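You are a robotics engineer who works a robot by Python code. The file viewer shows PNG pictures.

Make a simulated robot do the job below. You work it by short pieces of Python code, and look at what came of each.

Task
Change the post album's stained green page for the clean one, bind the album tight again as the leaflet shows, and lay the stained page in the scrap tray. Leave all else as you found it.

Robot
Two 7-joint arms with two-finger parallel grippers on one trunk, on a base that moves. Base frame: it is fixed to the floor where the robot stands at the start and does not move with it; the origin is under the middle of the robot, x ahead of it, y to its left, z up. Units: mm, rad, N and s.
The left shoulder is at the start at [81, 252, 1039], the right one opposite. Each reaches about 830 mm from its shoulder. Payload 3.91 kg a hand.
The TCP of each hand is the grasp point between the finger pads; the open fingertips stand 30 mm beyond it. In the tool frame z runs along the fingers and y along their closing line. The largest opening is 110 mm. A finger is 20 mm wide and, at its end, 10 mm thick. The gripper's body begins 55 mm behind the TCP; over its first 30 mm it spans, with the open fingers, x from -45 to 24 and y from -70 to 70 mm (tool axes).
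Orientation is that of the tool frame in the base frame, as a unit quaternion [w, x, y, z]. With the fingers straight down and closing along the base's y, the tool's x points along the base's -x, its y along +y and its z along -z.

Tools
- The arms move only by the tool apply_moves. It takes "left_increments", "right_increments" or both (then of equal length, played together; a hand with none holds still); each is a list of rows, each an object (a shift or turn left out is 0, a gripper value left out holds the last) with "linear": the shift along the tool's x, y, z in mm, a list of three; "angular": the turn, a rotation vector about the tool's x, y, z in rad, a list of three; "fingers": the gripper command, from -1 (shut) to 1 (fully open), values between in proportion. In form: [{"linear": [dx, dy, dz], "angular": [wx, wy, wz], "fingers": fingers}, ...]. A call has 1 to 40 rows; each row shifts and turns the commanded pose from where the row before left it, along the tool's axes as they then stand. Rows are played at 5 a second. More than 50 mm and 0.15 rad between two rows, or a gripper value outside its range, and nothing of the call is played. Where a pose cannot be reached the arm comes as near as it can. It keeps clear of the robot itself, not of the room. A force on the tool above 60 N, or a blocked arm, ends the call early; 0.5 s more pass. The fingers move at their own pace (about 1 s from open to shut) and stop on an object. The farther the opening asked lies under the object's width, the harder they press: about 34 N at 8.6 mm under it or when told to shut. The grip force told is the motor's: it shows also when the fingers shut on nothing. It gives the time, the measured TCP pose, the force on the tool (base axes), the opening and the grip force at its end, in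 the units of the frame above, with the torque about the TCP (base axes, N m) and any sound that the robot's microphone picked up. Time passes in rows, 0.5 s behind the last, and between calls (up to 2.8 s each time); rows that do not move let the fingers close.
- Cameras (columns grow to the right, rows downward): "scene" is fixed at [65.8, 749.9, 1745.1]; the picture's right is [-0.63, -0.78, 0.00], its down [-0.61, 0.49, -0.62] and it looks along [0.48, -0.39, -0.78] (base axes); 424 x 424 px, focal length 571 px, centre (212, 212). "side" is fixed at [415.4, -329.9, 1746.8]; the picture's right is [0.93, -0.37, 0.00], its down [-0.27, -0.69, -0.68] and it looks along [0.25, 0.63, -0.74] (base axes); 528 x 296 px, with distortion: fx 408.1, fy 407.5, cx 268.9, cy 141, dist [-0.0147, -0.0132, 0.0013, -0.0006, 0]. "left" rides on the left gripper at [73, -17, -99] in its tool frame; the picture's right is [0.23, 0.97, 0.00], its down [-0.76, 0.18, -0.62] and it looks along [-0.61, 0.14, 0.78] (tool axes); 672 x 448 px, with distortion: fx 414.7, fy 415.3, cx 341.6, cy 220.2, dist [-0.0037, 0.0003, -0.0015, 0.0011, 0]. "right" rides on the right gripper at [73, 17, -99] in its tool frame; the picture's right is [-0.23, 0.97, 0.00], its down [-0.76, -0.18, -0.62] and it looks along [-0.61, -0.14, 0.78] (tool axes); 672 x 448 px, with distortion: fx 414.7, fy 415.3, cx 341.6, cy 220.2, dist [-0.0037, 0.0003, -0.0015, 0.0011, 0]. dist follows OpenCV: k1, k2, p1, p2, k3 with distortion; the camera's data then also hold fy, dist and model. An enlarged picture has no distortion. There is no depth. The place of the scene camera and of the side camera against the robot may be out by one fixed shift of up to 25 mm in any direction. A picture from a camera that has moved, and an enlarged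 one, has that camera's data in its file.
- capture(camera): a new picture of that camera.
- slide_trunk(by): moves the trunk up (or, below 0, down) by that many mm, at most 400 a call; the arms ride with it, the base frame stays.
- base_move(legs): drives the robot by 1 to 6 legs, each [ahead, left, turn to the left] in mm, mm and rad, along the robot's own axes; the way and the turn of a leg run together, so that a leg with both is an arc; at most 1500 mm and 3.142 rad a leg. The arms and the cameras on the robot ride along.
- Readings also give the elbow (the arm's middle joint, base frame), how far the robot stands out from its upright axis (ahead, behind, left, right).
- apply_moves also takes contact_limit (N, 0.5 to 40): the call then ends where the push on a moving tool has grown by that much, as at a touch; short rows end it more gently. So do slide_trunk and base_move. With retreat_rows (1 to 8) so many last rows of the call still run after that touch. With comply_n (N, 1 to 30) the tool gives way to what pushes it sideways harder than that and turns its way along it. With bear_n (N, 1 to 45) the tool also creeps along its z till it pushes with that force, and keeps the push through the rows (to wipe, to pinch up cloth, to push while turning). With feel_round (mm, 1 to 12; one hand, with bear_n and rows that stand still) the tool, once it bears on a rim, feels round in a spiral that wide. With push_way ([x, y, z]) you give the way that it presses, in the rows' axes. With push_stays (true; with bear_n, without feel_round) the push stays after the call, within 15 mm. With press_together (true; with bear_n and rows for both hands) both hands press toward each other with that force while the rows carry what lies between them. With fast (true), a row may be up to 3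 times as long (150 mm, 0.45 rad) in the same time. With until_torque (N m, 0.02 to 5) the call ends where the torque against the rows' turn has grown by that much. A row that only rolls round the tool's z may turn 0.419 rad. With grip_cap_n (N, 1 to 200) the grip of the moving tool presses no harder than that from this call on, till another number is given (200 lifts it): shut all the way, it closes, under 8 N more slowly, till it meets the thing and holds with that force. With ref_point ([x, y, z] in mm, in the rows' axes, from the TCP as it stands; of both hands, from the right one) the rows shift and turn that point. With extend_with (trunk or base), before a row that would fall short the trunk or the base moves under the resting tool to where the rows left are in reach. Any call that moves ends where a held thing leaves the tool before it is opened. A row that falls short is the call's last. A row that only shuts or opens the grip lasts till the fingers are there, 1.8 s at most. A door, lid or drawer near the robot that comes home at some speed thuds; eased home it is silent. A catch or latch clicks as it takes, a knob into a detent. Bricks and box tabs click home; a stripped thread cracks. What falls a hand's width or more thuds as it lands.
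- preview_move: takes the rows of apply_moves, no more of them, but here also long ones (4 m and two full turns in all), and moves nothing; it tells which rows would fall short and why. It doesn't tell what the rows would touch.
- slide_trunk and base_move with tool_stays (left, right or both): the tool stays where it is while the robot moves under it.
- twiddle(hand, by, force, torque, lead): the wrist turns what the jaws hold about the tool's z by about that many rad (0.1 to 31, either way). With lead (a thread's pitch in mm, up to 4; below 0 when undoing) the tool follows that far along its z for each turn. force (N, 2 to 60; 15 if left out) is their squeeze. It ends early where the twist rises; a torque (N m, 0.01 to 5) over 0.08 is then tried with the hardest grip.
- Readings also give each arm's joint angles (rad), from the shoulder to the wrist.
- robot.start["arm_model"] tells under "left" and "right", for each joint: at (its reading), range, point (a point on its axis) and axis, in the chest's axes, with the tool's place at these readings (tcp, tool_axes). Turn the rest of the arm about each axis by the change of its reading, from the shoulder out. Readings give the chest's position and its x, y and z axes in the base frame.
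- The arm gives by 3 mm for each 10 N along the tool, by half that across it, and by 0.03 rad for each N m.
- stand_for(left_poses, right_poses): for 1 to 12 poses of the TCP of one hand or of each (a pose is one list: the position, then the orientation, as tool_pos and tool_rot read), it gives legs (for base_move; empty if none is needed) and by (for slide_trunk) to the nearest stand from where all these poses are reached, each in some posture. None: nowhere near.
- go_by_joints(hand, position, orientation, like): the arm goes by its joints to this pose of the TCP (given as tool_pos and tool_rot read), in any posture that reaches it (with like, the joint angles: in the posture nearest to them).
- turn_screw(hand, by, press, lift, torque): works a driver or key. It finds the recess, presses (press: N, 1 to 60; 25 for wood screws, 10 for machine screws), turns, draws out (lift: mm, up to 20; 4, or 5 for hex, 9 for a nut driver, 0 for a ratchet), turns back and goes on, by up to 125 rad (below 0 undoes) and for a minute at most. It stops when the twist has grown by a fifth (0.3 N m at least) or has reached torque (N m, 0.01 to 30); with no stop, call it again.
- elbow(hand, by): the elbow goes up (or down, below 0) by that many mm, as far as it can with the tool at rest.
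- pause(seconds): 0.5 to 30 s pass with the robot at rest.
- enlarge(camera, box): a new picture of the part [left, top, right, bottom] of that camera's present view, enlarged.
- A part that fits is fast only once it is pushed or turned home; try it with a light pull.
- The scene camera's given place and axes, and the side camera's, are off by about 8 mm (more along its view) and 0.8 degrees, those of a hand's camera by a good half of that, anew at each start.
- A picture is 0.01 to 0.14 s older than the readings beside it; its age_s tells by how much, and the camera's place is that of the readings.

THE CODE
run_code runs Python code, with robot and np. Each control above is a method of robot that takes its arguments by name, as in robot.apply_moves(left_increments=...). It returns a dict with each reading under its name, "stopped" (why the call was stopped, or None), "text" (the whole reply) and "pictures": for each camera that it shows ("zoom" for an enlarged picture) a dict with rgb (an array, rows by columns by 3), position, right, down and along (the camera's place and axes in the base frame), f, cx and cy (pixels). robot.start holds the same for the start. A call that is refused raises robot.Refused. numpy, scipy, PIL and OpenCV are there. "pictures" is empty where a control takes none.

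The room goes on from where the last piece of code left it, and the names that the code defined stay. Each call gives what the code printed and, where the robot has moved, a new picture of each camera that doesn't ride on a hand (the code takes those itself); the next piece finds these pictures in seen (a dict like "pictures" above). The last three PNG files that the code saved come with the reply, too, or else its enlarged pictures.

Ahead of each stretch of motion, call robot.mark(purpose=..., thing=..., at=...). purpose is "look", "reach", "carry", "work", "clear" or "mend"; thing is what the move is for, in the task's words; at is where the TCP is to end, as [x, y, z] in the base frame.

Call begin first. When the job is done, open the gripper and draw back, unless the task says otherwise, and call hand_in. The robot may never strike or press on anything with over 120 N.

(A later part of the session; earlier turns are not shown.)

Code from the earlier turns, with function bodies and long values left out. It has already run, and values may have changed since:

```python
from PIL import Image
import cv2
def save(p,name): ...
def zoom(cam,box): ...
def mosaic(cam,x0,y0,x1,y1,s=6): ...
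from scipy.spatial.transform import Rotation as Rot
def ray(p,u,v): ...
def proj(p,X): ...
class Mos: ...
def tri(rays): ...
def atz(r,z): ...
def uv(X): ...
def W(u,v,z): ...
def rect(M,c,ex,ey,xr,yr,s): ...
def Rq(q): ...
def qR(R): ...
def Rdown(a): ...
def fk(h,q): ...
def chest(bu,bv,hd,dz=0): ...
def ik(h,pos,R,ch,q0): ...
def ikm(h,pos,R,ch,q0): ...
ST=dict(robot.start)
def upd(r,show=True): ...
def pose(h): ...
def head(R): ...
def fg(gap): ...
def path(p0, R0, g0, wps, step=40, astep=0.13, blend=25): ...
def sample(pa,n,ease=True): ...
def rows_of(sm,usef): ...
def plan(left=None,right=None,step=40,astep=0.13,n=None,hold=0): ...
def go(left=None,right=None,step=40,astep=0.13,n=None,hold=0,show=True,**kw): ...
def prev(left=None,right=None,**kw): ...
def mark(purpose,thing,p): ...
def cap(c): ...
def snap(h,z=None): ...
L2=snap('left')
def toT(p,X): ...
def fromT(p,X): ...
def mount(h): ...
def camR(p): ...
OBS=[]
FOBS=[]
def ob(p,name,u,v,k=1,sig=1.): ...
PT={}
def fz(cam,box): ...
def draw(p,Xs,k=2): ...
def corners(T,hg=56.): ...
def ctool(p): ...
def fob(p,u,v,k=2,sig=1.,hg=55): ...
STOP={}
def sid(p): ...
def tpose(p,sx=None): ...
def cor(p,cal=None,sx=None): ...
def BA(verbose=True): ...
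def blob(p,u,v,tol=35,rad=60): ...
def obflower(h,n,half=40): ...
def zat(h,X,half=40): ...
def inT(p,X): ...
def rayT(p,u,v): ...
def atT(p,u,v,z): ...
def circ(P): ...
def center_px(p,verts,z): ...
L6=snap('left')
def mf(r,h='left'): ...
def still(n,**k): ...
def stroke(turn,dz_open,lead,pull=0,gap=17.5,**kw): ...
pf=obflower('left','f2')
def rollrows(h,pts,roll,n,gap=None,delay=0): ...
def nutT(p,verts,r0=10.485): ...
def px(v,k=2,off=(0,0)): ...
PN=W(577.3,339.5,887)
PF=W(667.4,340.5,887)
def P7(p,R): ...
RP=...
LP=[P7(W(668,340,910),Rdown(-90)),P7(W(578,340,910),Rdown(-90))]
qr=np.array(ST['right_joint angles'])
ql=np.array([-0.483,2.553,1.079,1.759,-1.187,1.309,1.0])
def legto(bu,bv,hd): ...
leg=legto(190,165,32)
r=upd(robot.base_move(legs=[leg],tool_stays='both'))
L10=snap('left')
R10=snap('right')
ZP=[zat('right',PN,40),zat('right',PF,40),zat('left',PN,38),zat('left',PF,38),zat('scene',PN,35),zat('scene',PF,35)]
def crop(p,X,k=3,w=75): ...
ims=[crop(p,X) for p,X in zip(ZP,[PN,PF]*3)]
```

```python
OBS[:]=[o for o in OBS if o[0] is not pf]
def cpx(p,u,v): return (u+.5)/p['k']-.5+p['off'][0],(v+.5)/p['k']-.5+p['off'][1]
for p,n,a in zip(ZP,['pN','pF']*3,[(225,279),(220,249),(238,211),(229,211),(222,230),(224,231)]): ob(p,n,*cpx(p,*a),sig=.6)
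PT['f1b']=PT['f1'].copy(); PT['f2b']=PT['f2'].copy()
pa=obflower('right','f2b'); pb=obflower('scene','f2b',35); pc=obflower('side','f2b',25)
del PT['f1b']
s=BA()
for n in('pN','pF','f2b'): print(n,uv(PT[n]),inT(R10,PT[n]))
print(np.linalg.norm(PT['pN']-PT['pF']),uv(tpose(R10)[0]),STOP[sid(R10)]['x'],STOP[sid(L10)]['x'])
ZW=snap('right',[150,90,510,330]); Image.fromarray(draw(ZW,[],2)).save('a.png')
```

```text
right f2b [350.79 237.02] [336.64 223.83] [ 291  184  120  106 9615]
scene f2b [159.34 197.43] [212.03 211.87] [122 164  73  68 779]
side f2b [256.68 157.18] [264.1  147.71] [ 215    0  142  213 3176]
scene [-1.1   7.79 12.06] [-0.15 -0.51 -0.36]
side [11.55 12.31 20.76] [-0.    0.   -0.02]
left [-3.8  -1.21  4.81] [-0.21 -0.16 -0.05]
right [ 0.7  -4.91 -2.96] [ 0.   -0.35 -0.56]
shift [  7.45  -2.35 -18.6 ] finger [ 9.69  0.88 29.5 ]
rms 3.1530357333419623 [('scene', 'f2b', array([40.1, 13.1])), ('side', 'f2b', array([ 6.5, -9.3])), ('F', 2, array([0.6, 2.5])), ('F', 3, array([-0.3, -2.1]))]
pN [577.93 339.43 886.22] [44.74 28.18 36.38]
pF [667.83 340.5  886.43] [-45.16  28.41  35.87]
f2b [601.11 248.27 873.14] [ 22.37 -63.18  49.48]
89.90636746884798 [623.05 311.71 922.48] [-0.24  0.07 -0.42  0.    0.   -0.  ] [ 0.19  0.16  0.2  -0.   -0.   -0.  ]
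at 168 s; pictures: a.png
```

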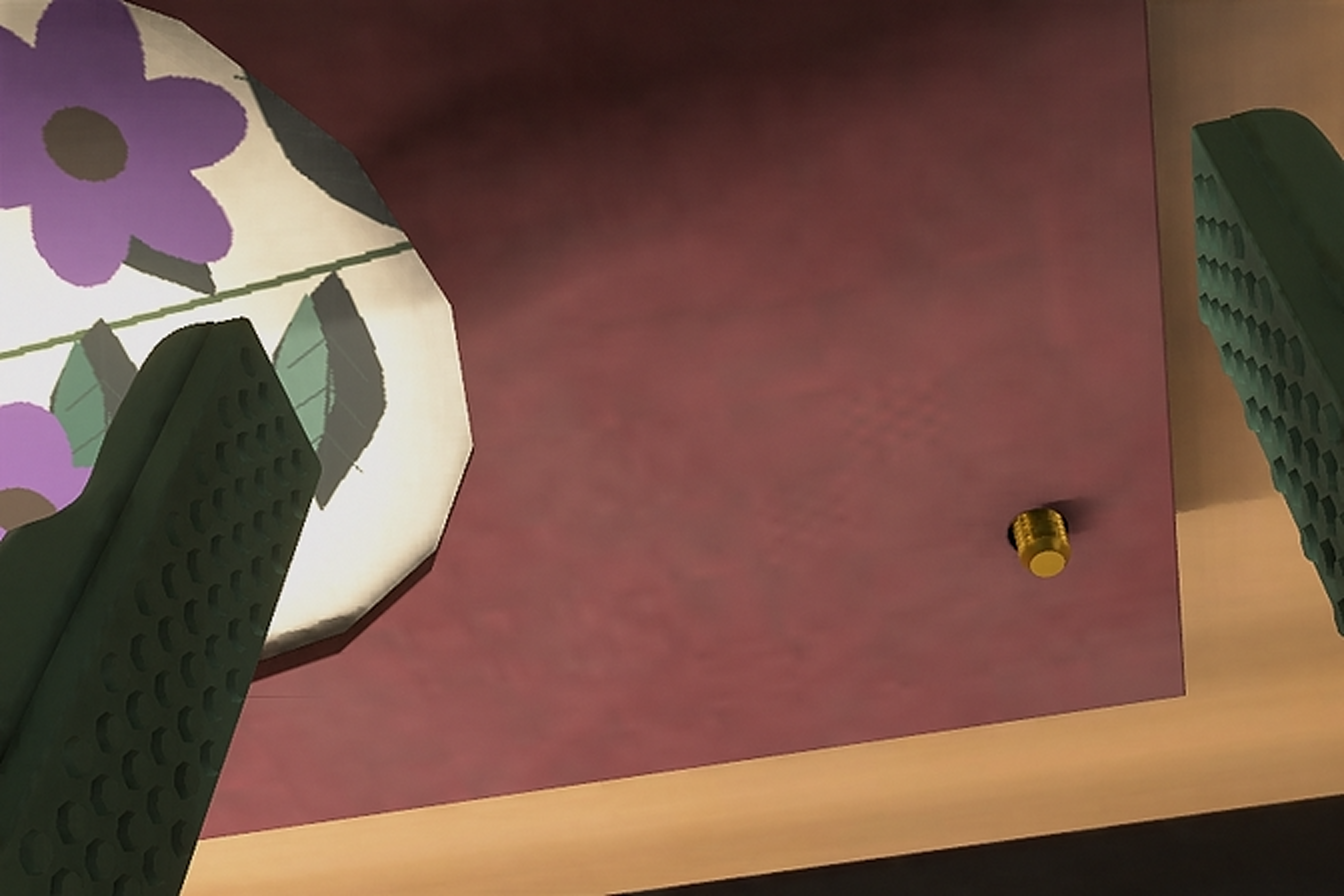

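```python
OBS[:]=[o for o in OBS if o[0] is not pb and o[0] is not pc]
for a,x,y in [((247,318),1,-1),((322,464),-1,-1),((1193,126),1,1),((1201,318),-1,1)]: FOBS.append((ZW,x,y,44.5,*px([a])[0],1.5))
s=BA()
for n in('pN','pF','f2b'): print(n,uv(PT[n]),inT(R10,PT[n]))
zc=tpose(R10)[0][2]-879.3; print(zc)
for a in [(185,20),(353,152),(453,304),(473,443),(1147,0),(1186,694),(200,838)]: print(a,atT(ZW,*px([a])[0],zc))
```

```text
scene [-2.88  6.76 13.16] [-0.21 -0.4  -0.39]
side [12.96 13.69 22.4 ] [ 0.05 -0.1   0.04]
left [-3.73 -1.71  4.95] [-0.38 -0.19 -0.08]
right [ 0.6  -4.79 -2.93] [ 0.05 -0.33 -0.54]
shift [  9.43  -2.59 -20.03] finger [ 9.71  0.85 29.59]
rms 0.589940786263876 [('F', 2, array([0.6, 2.2])), ('F', 3, array([-0.4, -2.2])), ('F', 23, array([-0.1, -2.4]))]
pN [577.8  339.45 886.74] [44.84 28.12 36.04]
pF [667.56 340.47 886.84] [-44.92  28.35  35.66]
f2b [ 2746.16 -2873.65 -4781.09] [-2113.03 -3198.99  5699.9 ]
43.357515644777436
(185, 20) [ 34.51 -44.42  43.36]
(353, 152) [ 18.14 -33.83  43.36]
(453, 304) [ -0.99 -29.85  43.36]
(473, 443) [-19.26 -33.71  43.36]
(1147, 0) [16.53 44.47 43.36]
(1186, 694) [-78.53  44.39  43.36]
(200, 838) [-78.63 -94.89  43.36]
at 168 s; pictures: none, as the robot has not moved
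```

```python
OBS[:]=[o for o in OBS if o[0] is not pa]; PT.pop('f2b')
mark('reach','album cover',W(623.5,318,905.7))
r=upd(robot.apply_moves(right_increments=[{'linear':[-.4,4,3]},{'linear':[-.2,2.3,6],'fingers':fg(85)},{'linear':[0,0,5]},{'linear':[0,0,2.8]}],contact_limit=6))
r=upd(robot.apply_moves(right_increments=[{'fingers':-1}]+still(3),grip_cap_n=14)); print(mf(r,'right'))
RC0=snap('right'); ZC0=[zat('right',PT['pN'],40),zat('right',PT['pF'],40)]; ZLc=zat('left',W(623,350,880),50)
Image.fromarray(np.vstack([np.hstack([RC0['rgb'],ZLc['rgb']]),np.hstack([p['rgb'] for p in ZC0])])).save('a.png')
```

```text
t 169.0 stopped: None
  left [621.62 505.81 999.2 ] a=-89.93 tilt [  0.05 -12.04] F [-0.26 -0.1  -0.7 ] T [0.0, 0.01, 0.0] gap 75.2 grip 0.0
  right [624.18 317.8  905.6 ] a=0.52 tilt [-0.14 -0.09] F [-0.01 -0.76  0.9 ] T [-0.01, -0.02, 0.01] gap 85.0 grip 0.0
   ["right joints allow a turn about the tool's z of: [4.538, -1.396]"]
t 170.6 stopped: None
  left [621.62 505.81 999.2 ] a=-89.93 tilt [  0.05 -12.04] F [ 0.37 -0.39 -0.1 ] T [0.0, 0.03, 0.02] gap 75.2 grip 0.1
  right [624.05 317.75 905.7 ] a=0.66 tilt [-0.14 -0.09] F [-0.01  0.22 -1.2 ] T [0.0, -0.02, 0.03] gap 75.7 grip 13.3
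   ["right joints allow a turn about the tool's z of: [4.538, -1.396]"]
[-0.03 -0.12  0.07]
at 171 s; pictures: scene, side, a.png
```

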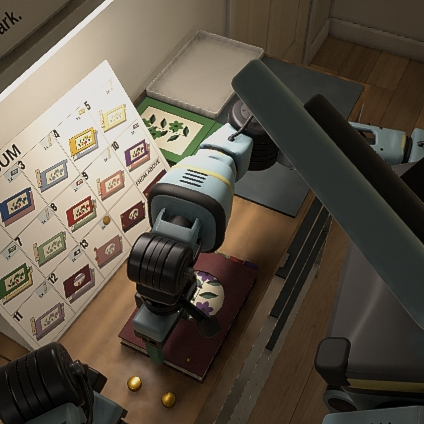

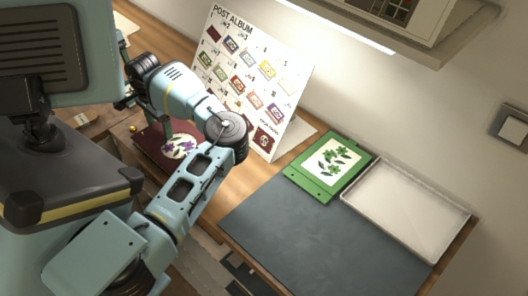

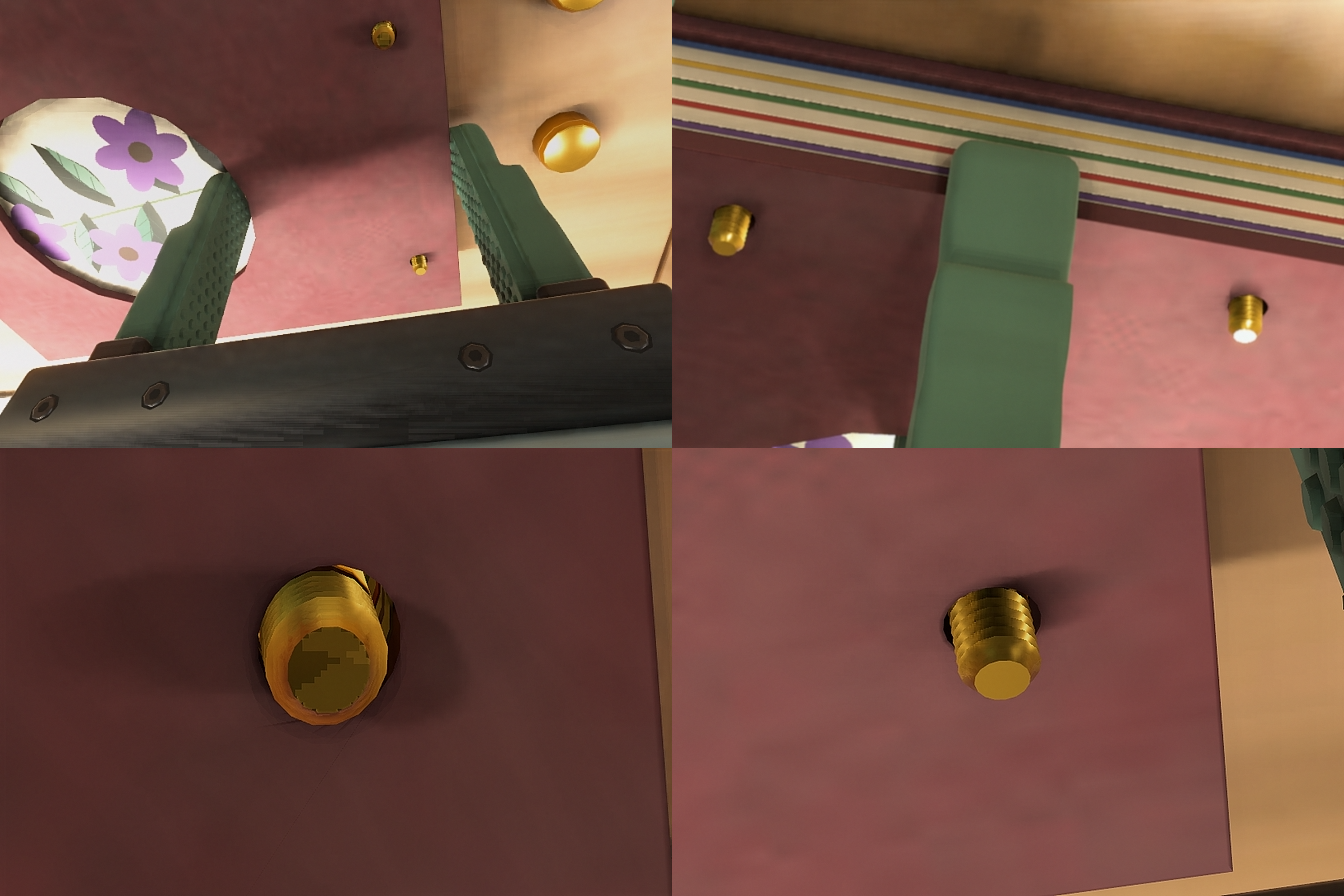

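```python
mark('carry','album cover',W(624,318,925))
r=upd(robot.apply_moves(right_increments=[{'linear':[0,0,-d]} for d in (2,4,6,6)]+still(3),contact_limit=5)); print(mf(r,'right'))
RC1=snap('right'); ZC1=[zat('right',PT['pN']+[0,0,11],40),zat('right',PT['pF']+[0,0,11],40)]; ZLc=zat('left',W(623,350,885),70)
Image.fromarray(np.vstack([np.hstack([RC1['rgb'],ZLc['rgb']]),np.hstack([p['rgb'] for p in ZC1])])).save('a.png')
```

```text
t 172.3 stopped: None
  left [621.71 505.77 999.2 ] a=-89.93 tilt [  0.05 -12.04] F [ 0.28  0.86 -0.3 ] T [-0.05, 0.0, -0.01] gap 75.2 grip 0.0
  right [624.33 317.4  922.5 ] a=0.66 tilt [-0.14 -0.09] F [-0.26  0.88 -0.4 ] T [0.06, 0.03, 0.0] gap 75.6 grip 12.8
   ["right joints allow a turn about the tool's z of: [4.538, -1.396]"]
[-0.09 -0.18 -0.57]
at 172 s; pictures: scene, side, a.png
```

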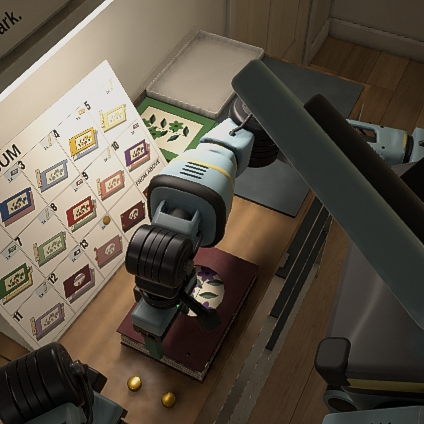

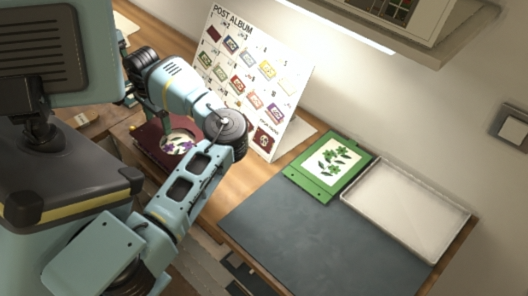

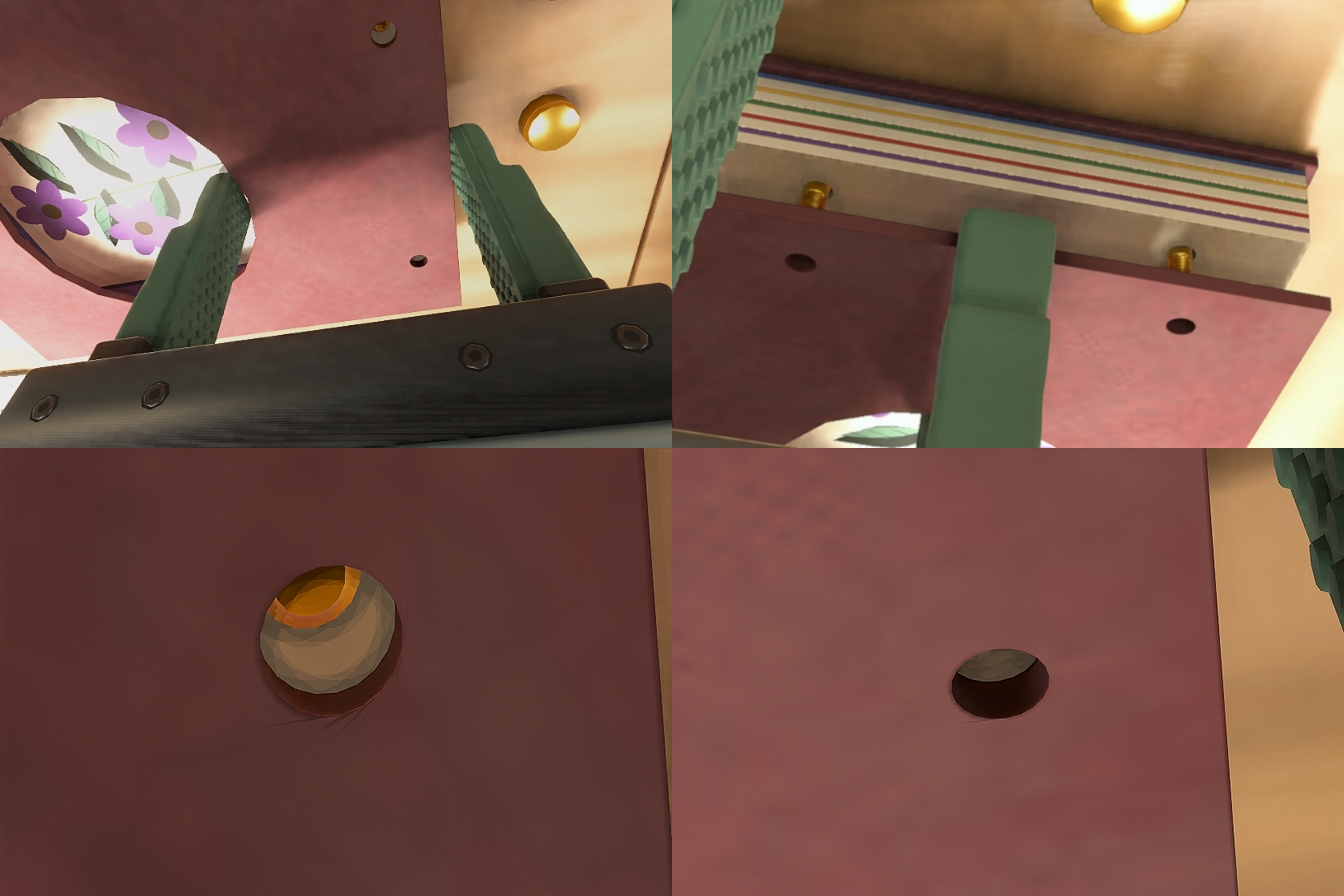

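```python
pA=W(660,2,885)
mark('carry','album cover',pA)
kw=dict(right=[(W(628,290,938),None,None),(W(655,60,930),None,None),(W(660,2,912),Rdown(0.5),None),(W(660,2,891),None,None)],step=32)
prev(**kw); go(show=False,**kw)
r=upd(robot.apply_moves(right_increments=[{'linear':[0,0,1.5]}]*7,contact_limit=2.5))
RC2=snap('right'); COVER=tpose(RC2); print(uv(COVER[0]))
ZLs=zat('left',W(623,330,880),70); SP=Mos('scene',115,305,2,1)
for p in SP.t[0]: p['cam']='scene'
Image.fromarray(np.vstack([np.hstack([RC2['rgb'],ZLs['rgb']]),cv2.copyMakeBorder(SP.rgb,0,0,0,496,0)])).save('a.png')
```

```text
every row is in reach
t 176.8 stopped: stopped in row 5 (right hand): the force on the tool changed by as much as was asked; the commanded pose now lies on the row's line, as far along as the tool got
  left [621.62 505.81 999.2 ] a=-89.93 tilt [  0.05 -12.04] F [-0.06 -0.85  0.6 ] T [-0.03, 0.01, -0.03] gap 75.2 grip 0.0
  right [658.45   2.46 887.9 ] a=0.66 tilt [-0.14 -0.09] F [ 0.16 -0.62  0.4 ] T [0.02, -0.02, -0.01] gap 75.6 grip 12.9
   ["right joints allow a turn about the tool's z of: [4.712, -1.047]", "stopped in row 5 (right hand): the force on the tool changed by as much as was asked; the commanded pose now lies on the row's line, as far along as the tool got"]
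[658.54   2.53 887.83]
at 177 s; pictures: scene, side, a.png
```

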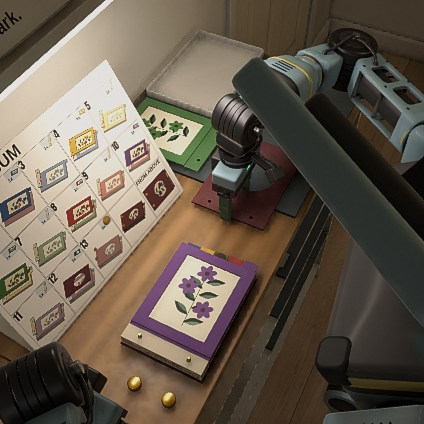

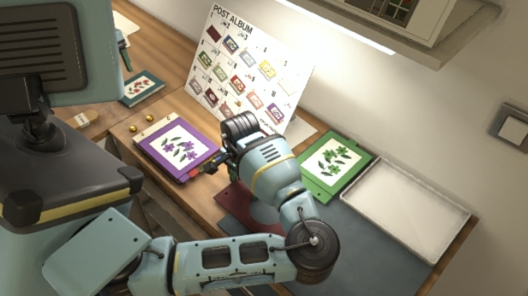

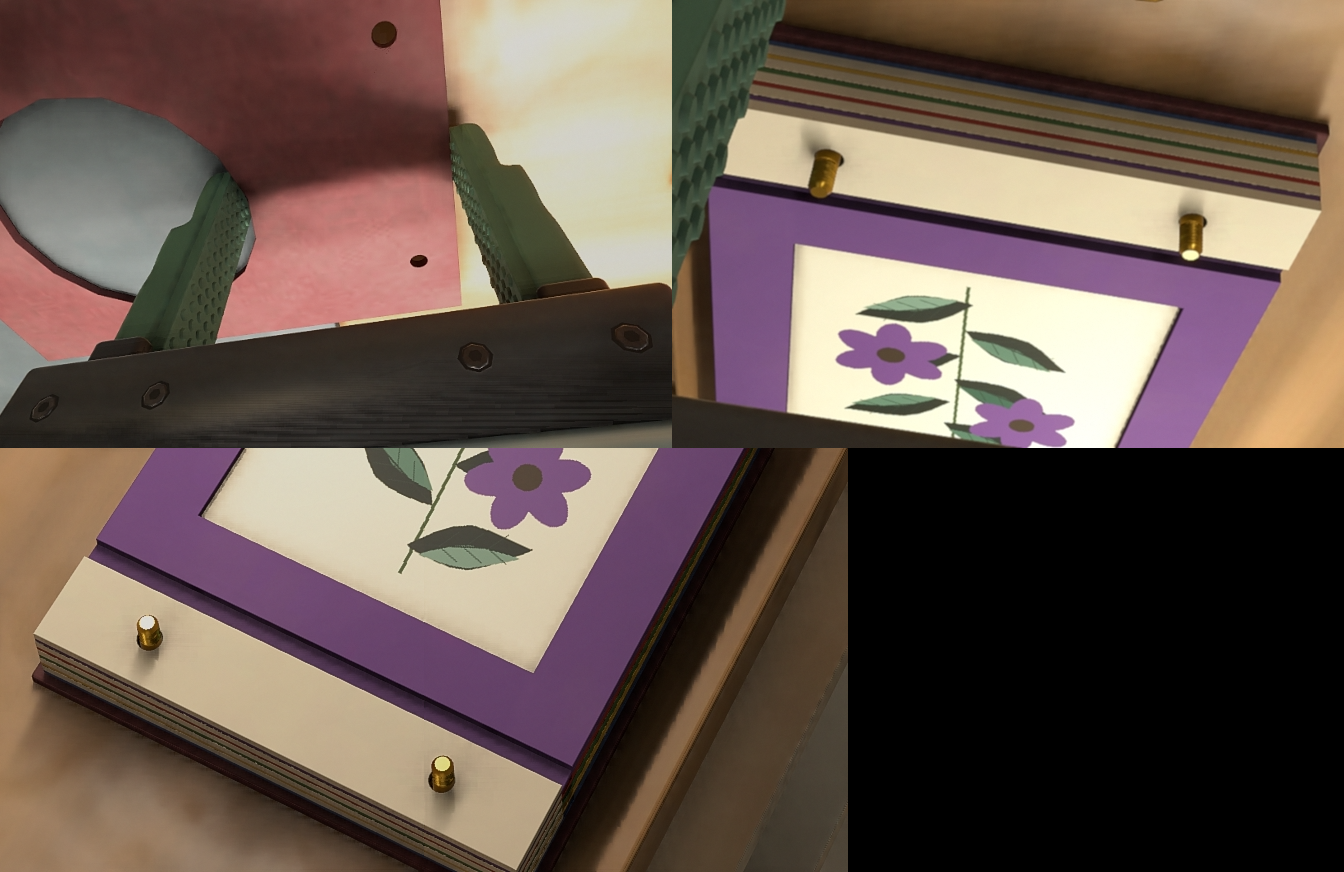

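```python
def mray(M,u,v):
    if hasattr(M,'t'):
        i,j=int(u//M.W),int(v//M.H); return ray(cor(M.t[j][i]),u-i*M.W,v-j*M.H)
    return ray(cor(M),u,v)
for n,a,b in [('winNear',(534,224),(123,245)),('winFar',(199,67),(511,307)),('mountNear',(571,318),(38,189)),('mountFar',(97,93),(607,282)),('spFarIn',(85,108),(609,269)),('spFarOut',(34,186),(648,210)),('f2',(527,29),(219,354)),('pF',(146,174),(518,254))]:
    X,e=tri([mray(SP,*a),mray(ZLs,*b)]); print(n,uv(X),e,uv(atz(mray(SP,*a),876.2)))
a=zat('left',W(675,300,876),38); b=zat('scene',W(680,300,876),20)
Image.fromarray(draw(a,[],2)).save('a.png'); Image.fromarray(draw(b,[],2)).save('b.png')
```

```text
winNear [570.78 301.65 877.52] [0.3, 0.3] [570.79 301.25 876.2 ]
winFar [675.07 302.65 877.23] [0.02, 0.02] [675.45 302.22 876.2 ]
mountNear [549.48 321.18 878.51] [0.42, 0.42] [549.58 320.5  876.2 ]
mountFar [695.61 322.76 878.15] [0.01, 0.01] [696.37 322.   876.2 ]
spFarIn [695.21 328.17 878.12] [0.86, 0.86] [696.85 327.4  876.2 ]
spFarOut [695.92 354.03 877.53] [0.13, 0.13] [696.57 353.56 876.2 ]
f2 [600.35 249.32 874.69] [0.07, 0.07] [600.02 250.01 876.2 ]
pF [667.07 340.95 887.77] [0.28, 0.28] [671.41 336.6  876.2 ]
at 177 s; pictures: a.png, b.png
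```

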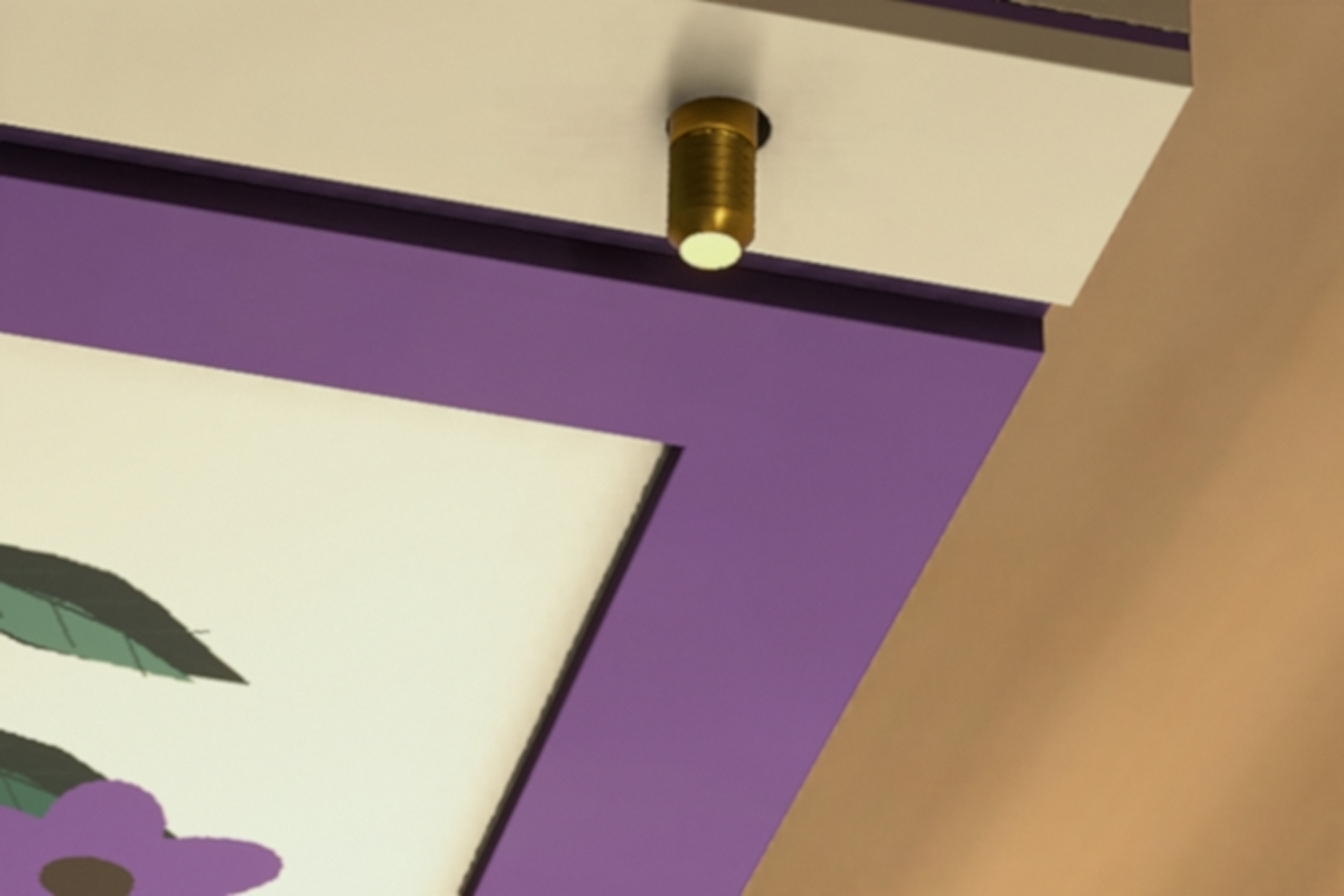

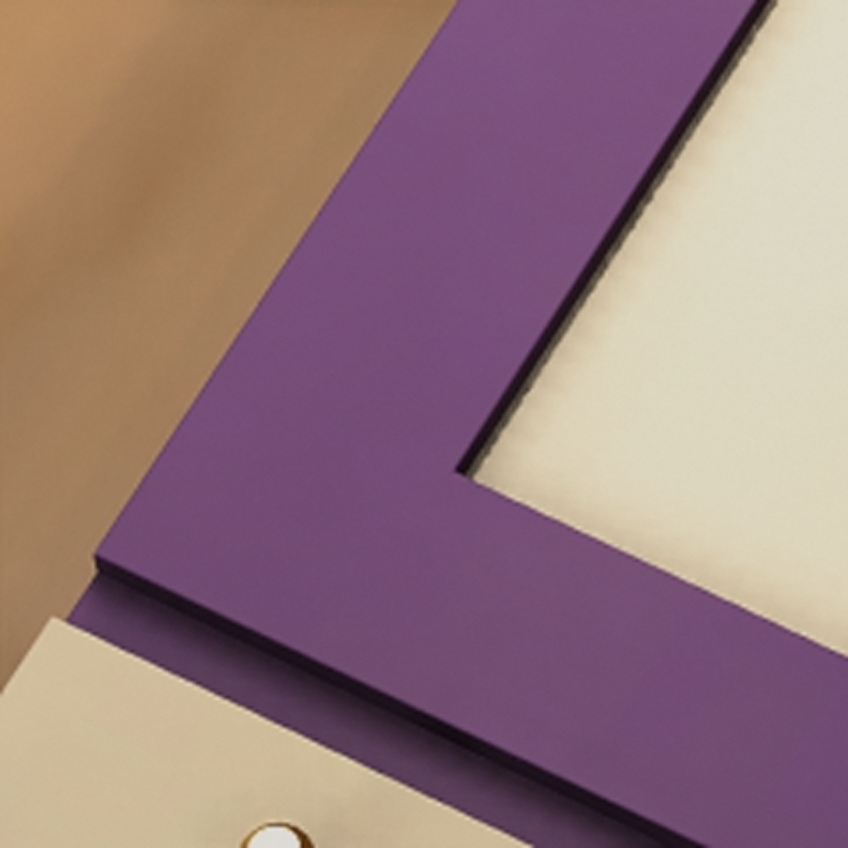

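```python
mark('clear','album cover',W(658.5,2.5,905))
upd(robot.apply_moves(right_increments=[{'fingers':fg(85)},{'linear':[0,0,-6]},{'linear':[0,0,-14]}]),False)
pP=W(560.6,265,915)
mark('reach','purple page',pP)
kw=dict(right=[(W(645,40,932),Rdown(-12),70),(W(565,250,935),Rdown(-85),34),(pP,Rdown(-89.35),32)],step=32,astep=.135)
r=go(hold=2,**kw); print(r['right_joint angles'])
RP0=snap('right'); ZP0=snap('right',[240,60,480,220]); SP=Mos('scene',115,305,2,1)
for p in SP.t[0]: p['cam']='scene'
Image.fromarray(np.vstack([np.hstack([draw(RP0,[PT['pN'],PT['pF']],1),ZP0['rgb']]),cv2.copyMakeBorder(SP.rgb,0,0,0,496,0)])).save('a.png')
```

```text
t 181.3 stopped: None
  left [621.62 505.81 999.3 ] a=-89.93 tilt [  0.05 -12.04] F [-0.51  0.34 -0.3 ] T [0.02, 0.0, -0.02] gap 75.2 grip 0.0
  right [563.06 265.3  913.8 ] a=-89.71 tilt [ 0.06 -0.1 ] F [ 0.23 -0.21 -0.7 ] T [-0.01, -0.02, -0.02] gap 32.0 grip 0.0
   ["right joints allow a turn about the tool's z of: [2.967, -3.316]"]
[2.307, 0.106, -1.497, 1.864, -1.407, 1.616, 0.321]
at 181 s; pictures: scene, side, a.png
```

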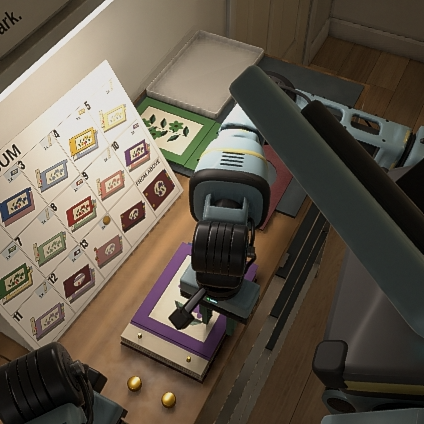

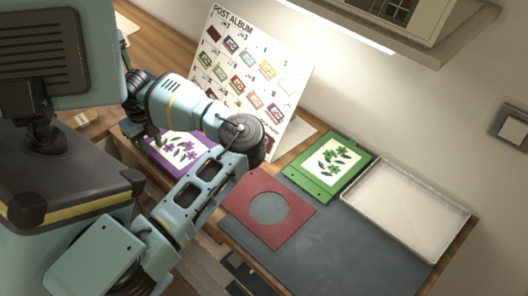

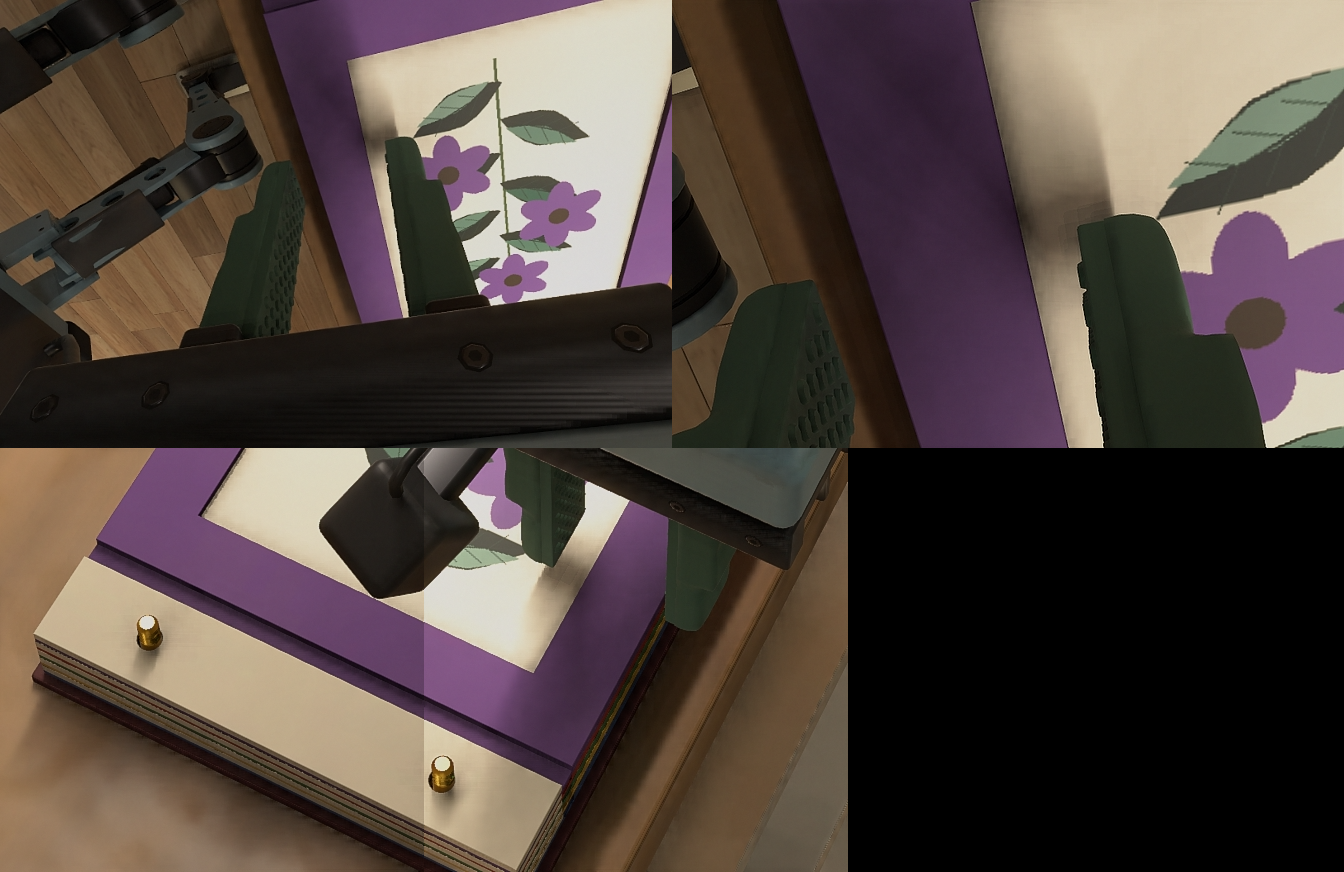

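```python
def rectT(p,z,xr,yr,s=10):
    t,R=tpose(p); xs=np.arange(xr[0],xr[1],1/s); ys=np.arange(yr[0],yr[1],1/s)
    G=np.stack(np.broadcast_arrays(xs[:,None],ys[None,:],z),-1).reshape(-1,3)
    q=proj(cor(p),t+G@R.T).reshape(len(xs),len(ys),2).astype(np.float32)
    return cv2.remap(p['rgb'],q[...,0],q[...,1],cv2.INTER_CUBIC),xs,ys
def edge(prof,c,sign):
    g=np.gradient(cv2.GaussianBlur(prof.astype(np.float32)[None],(0,0),1.5)[0])*sign; i=int(np.argmax(g[3:-3]))+3
    d=(g[i-1]-g[i+1])/(2*(g[i-1]-2*g[i]+g[i+1])+1e-9); return c[i]+d*(c[1]-c[0]),g[i]
def rfit(x,y):
    x=np.array(x);y=np.array(y);m=np.ones(len(x),bool)
    for th in(2,.7,.3):
        k=np.polyfit(x[m],y[m],1); r=y-np.polyval(k,x); mm=np.abs(r)<max(th,np.percentile(np.abs(r),60))
        m=mm
    return np.polyfit(x[m],y[m],1),float(np.std(r[m]))
def pageT(h,xc=36,yc=10.6,p=None,xlo=12):
    p=p or snap('right',[250,10,610,250])
    im,xs,ys=rectT(p,h,(xlo,xc-4),(yc-7,yc+7)); g=im.astype(float)@[.3,.3,.4]
    e=[(xs[i],edge(g[i-2:i+3].mean(0),ys,1)[0]) for i in range(3,len(xs)-3,5)]
    k1,s1=rfit(*zip(*e))
    im,xs,ys=rectT(p,h,(xc-8,xc+8),(yc+8,yc+60)); g=im.astype(float)@[.3,.3,.4]
    e=[(ys[j],edge(g[:,j-2:j+3].mean(1),xs,-1)[0]) for j in range(3,len(ys)-3,5)]
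    k2,s2=rfit(*zip(*e))
    y=np.polyval(k1,xc); x=np.polyval(k2,y); y=np.polyval(k1,x)
    print('corner x %.2f y %.2f  yaw(long) %.2f yaw(short) %.2f  res %.2f %.2f'%(x,y,np.rad2deg(k1[0]),-np.rad2deg(k2[0]),s1,s2))
    return x,y,k1[0],-k2[0],p
h=tpose(RP0)[0][2]-876.5; print(h,uv(tpose(RP0)[0]))
x,y,a1,a2,p=pageT(h,36,8)
im,xs,ys=rectT(RP0,h,(-40,62),(-25,125),8); Image.fromarray(im[::-1]).save('a.png')
# fit stop from flowers
PT['g2']=W(600.4,249,874); PT['g1']=W(645.3,218.3,874)
for n in('g1','g2'): pp=obflower('right',n); o=OBS.pop(); print(atT(pp,o[2],o[3],h+2.8),inT(pp,PT['f'+n[1]]))
del PT['g1'],PT['g2']
```

```text
37.10069563322281 [562.85 265.13 913.6 ]
corner x 36.64 y 9.48  yaw(long) -0.21 yaw(short) -0.24  res 0.01 0.01
right g1 [338.24 211.19] [335.69 223.92] [ 285  171  108   82 6638]
[-46.14  82.33  39.9 ] [-48.45  81.3   40.38]
right g2 [352.83 214.16] [335.6  223.78] [ 293  166  117   98 8698]
[-15.91  38.7   39.9 ] [-17.98  37.02  40.34]
at 181 s; pictures: a.png
```

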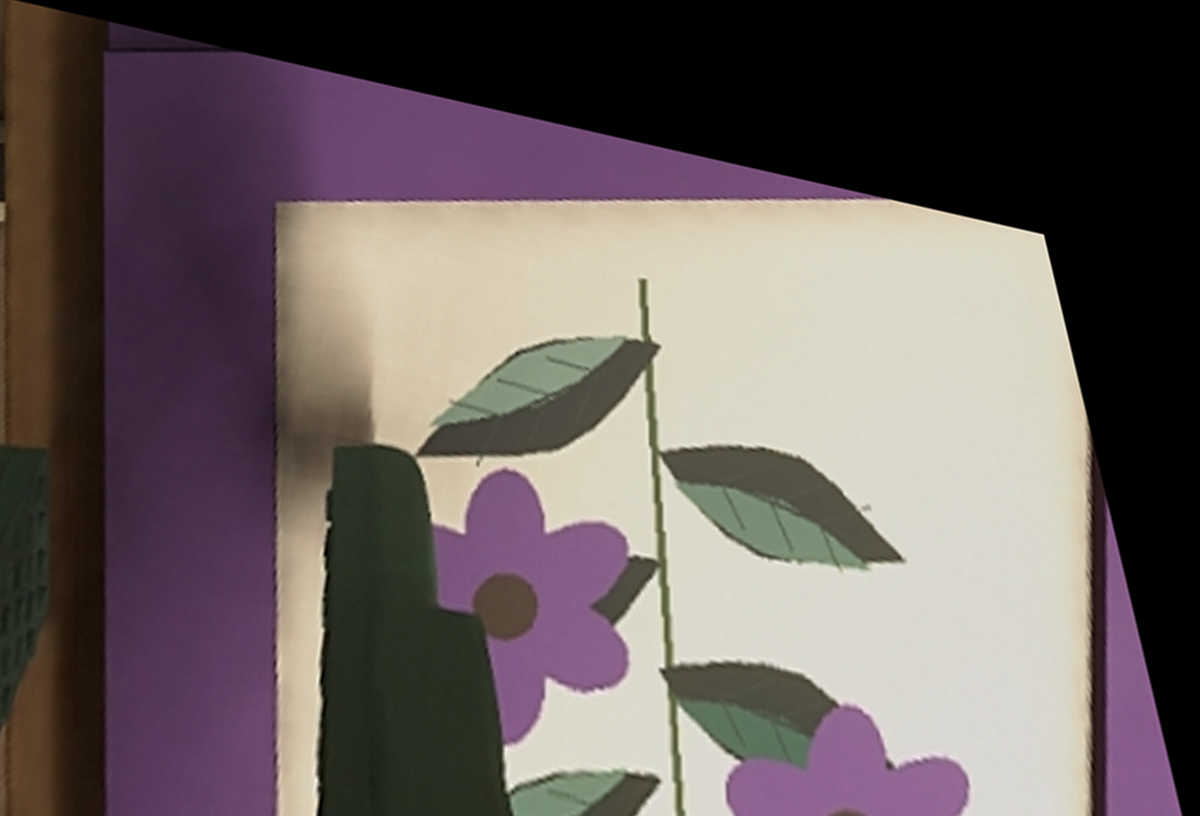

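```python
def pinch(dx,dy,yaw,dz,gap=28,cap=14):
    rows=[{'linear':[dx*.7,dy*.7,(dz-4)*.5],'angular':[0,0,yaw]},{'linear':[dx*.3,dy*.3,(dz-4)*.5],'fingers':fg(gap)}]+[{'linear':[0,0,1.0]}]*7
    r=upd(robot.apply_moves(right_increments=rows,contact_limit=2.5),False); print(r['stopped'],uv(r['right_tool_pos']),uv(r['right_contact_force']))
    r=upd(robot.apply_moves(right_increments=[{'fingers':-1}]+still(3),grip_cap_n=cap)); print(mf(r,'right'))
mark('reach','purple page',W(561.7,265,903.7))
pinch(0,-1.15,-0.0038,10.5)
def scn():
    SP=Mos('scene',115,305,2,1)
    for p in SP.t[0]: p['cam']='scene'
    return SP
x,y,a1,a2,p=pageT(27.0); RP1=snap('right'); SP1=scn(); ZL_1=zat('left',W(623,325,880),70)
Image.fromarray(np.vstack([np.hstack([p['rgb'],ZL_1['rgb']]),cv2.copyMakeBorder(SP1.rgb,0,0,0,496,0)])).save('a.png')
```

```text
stopped in row 8 (right hand): the force on the tool changed by as much as was asked; the commanded pose now lies on the row's line, as far along as the tool got [560.55 265.33 902.9 ] [ 0.15  0.81 -0.4 ]
t 184.8 stopped: None
  left [621.62 505.81 999.2 ] a=-89.93 tilt [  0.05 -12.04] F [-0.81  0.15  1.2 ] T [0.01, 0.02, 0.01] gap 75.2 grip 0.2
  right [560.42 265.28 903.  ] a=-88.98 tilt [ 0.06 -0.1 ] F [1.02 0.31 0.  ] T [-0.01, 0.0, 0.0] gap 21.0 grip 11.6
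   ["right joints allow a turn about the tool's z of: [2.967, -3.316]"]
[ 0.05 -0.12  0.16]
corner x 36.92 y 11.01  yaw(long) 0.06 yaw(short) 0.07  res 0.01 0.00
at 185 s; pictures: scene, side, a.png
```

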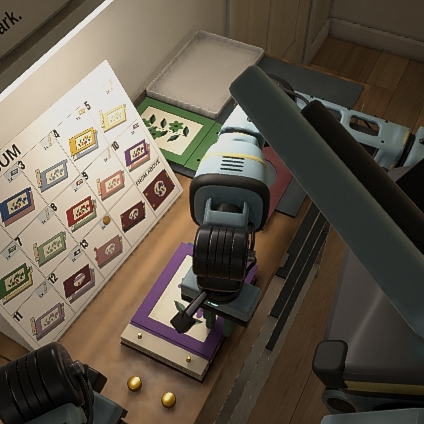

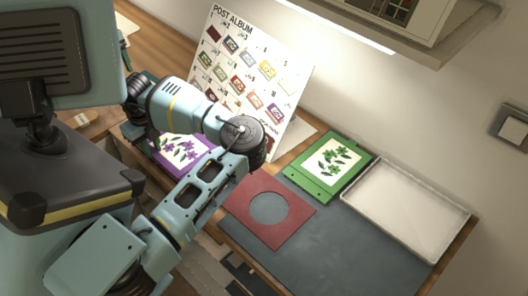

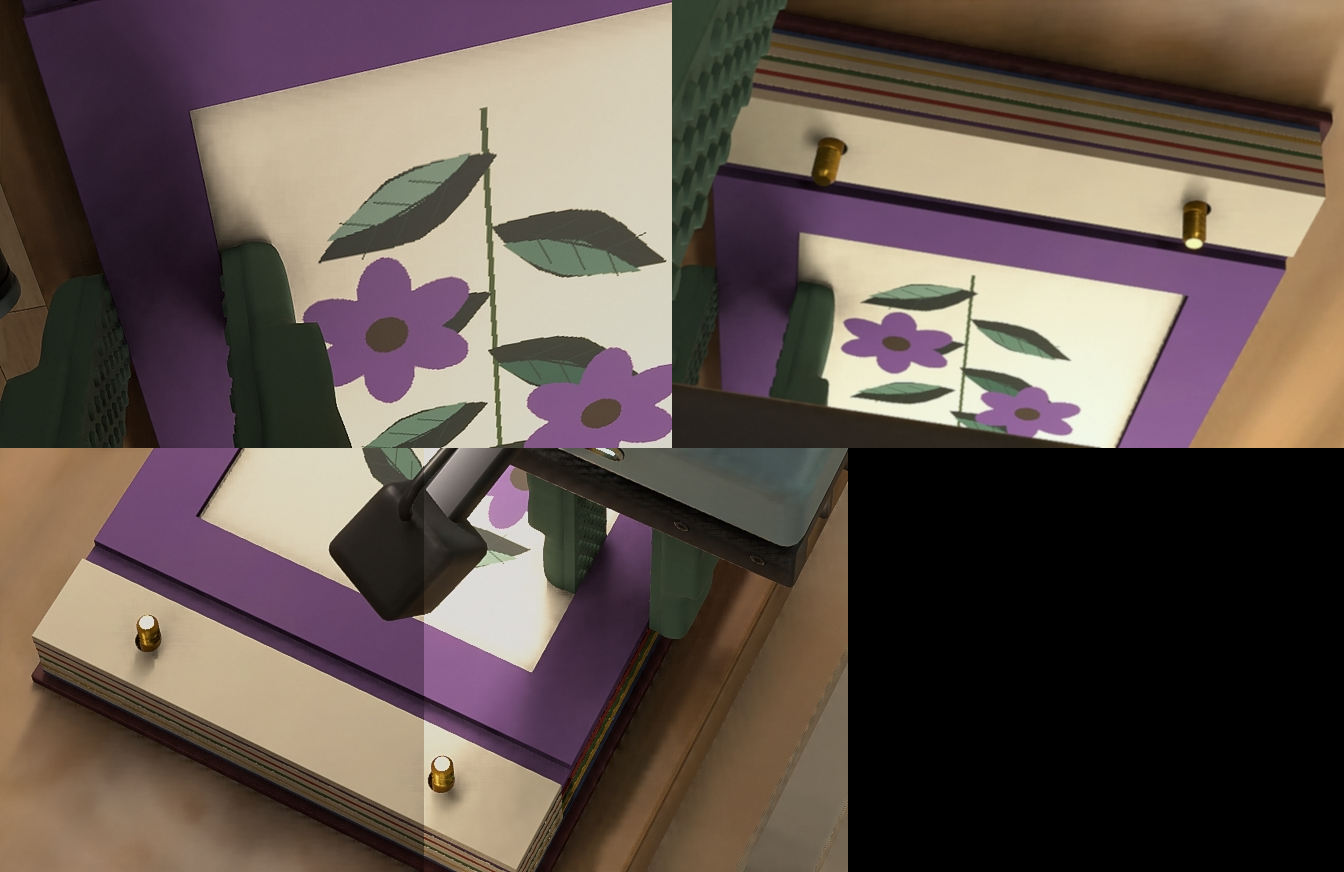

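```python
mark('carry','purple page with its spacer',W(560.5,265,923))
r=upd(robot.apply_moves(right_increments=[{'linear':[0,0,-d]} for d in (1.5,3,4,4,4,3)]+still(3),contact_limit=4)); print(mf(r,'right'))
x,y,a1,a2,p=pageT(27.0); RP2=snap('right'); SP2=scn(); ZL_2=zat('left',W(623,325,885),70)
Image.fromarray(np.vstack([np.hstack([p['rgb'],ZL_2['rgb']]),cv2.copyMakeBorder(SP2.rgb,0,0,0,496,0)])).save('a.png')
```

```text
t 186.8 stopped: None
  left [621.71 505.77 999.2 ] a=-89.93 tilt [  0.05 -12.04] F [0.4  0.15 0.3 ] T [0.0, 0.02, 0.03] gap 75.2 grip 0.1
  right [561.24 264.91 922.9 ] a=-88.98 tilt [-0.1  -0.06] F [-0.01  0.22 -1.4 ] T [-0.03, 0.08, 0.02] gap 21.0 grip 11.7
   ["right joints allow a turn about the tool's z of: [2.967, -3.316]"]
[-0.23 -0.07 -0.98]
corner x 36.93 y 10.97  yaw(long) -0.02 yaw(short) 0.02  res 0.01 0.00
at 187 s; pictures: scene, side, a.png
```

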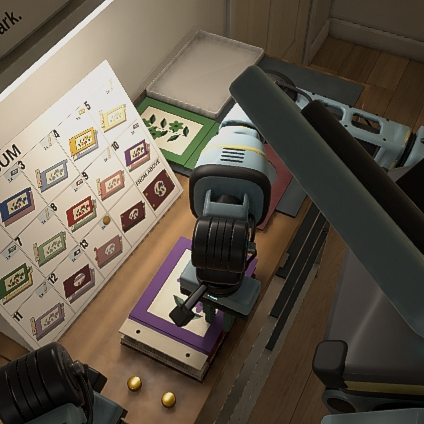

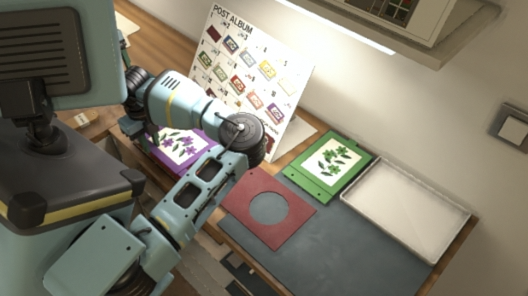

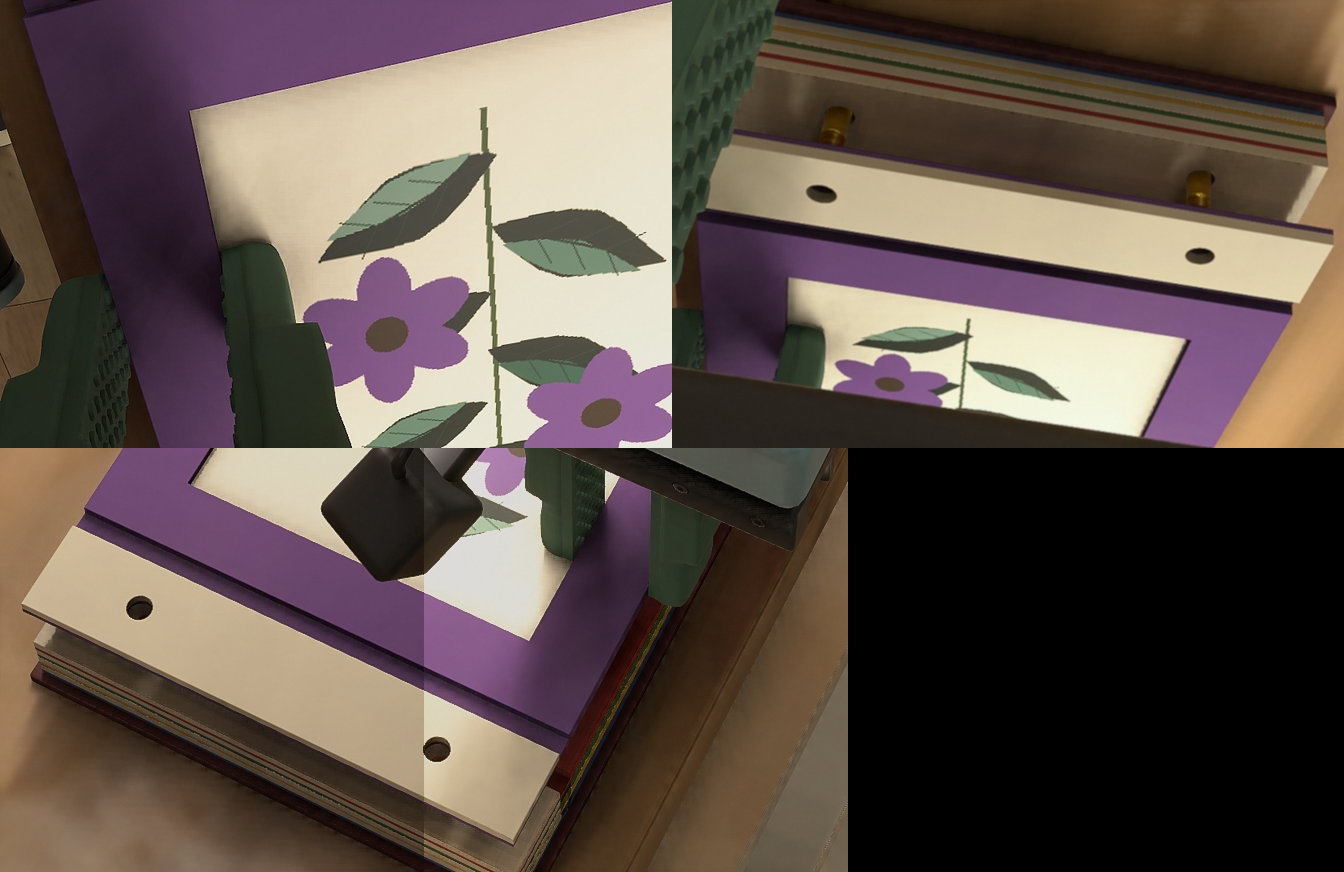

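```python
def setdown(n=8,d=1.2):
    r=upd(robot.apply_moves(right_increments=[{'linear':[0,0,d]}]*n,contact_limit=2.5)); return r
pA=W(595.5,-50,892.5)
mark('carry','purple page with its spacer',pA)
kw=dict(right=[(W(566,235,932),None,None),(W(593,0,925),None,None),(W(595.5,-46,912),Rdown(-89.3),None),(W(595.5,-50,897),None,None)],step=26)
prev(**kw); go(show=False,**kw)
setdown()
x,y,a1,a2,p=pageT(27.0); RP3=snap('right'); PURPLE=tpose(RP3); print(uv(PURPLE[0]))
a=zat('scene',W(658,25,866),35); SP3=scn()
Image.fromarray(np.hstack([a['rgb'],SP3.rgb])).save('a.png')
```

```text
every row is in reach
t 191.7 stopped: stopped in row 5 (right hand): the force on the tool changed by as much as was asked; the commanded pose now lies on the row's line, as far along as the tool got
  left [621.62 505.81 999.2 ] a=-89.93 tilt [  0.05 -12.04] F [ 0.7  -0.64  0.5 ] T [0.04, -0.03, 0.0] gap 75.2 grip 0.2
  right [593.15 -49.58 894.1 ] a=-89.65 tilt [0. 0.] F [0.39 0.37 0.7 ] T [0.0, -0.09, 0.0] gap 21.0 grip 12.0
   ["right joints allow a turn about the tool's z of: [3.142, -2.793]", "stopped in row 5 (right hand): the force on the tool changed by as much as was asked; the commanded pose now lies on the row's line, as far along as the tool got"]
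corner x 35.31 y 11.00  yaw(long) 0.10 yaw(short) -4.91  res 0.01 0.68
[593.58 -49.69 894.12]
at 192 s; pictures: scene, side, a.png
```

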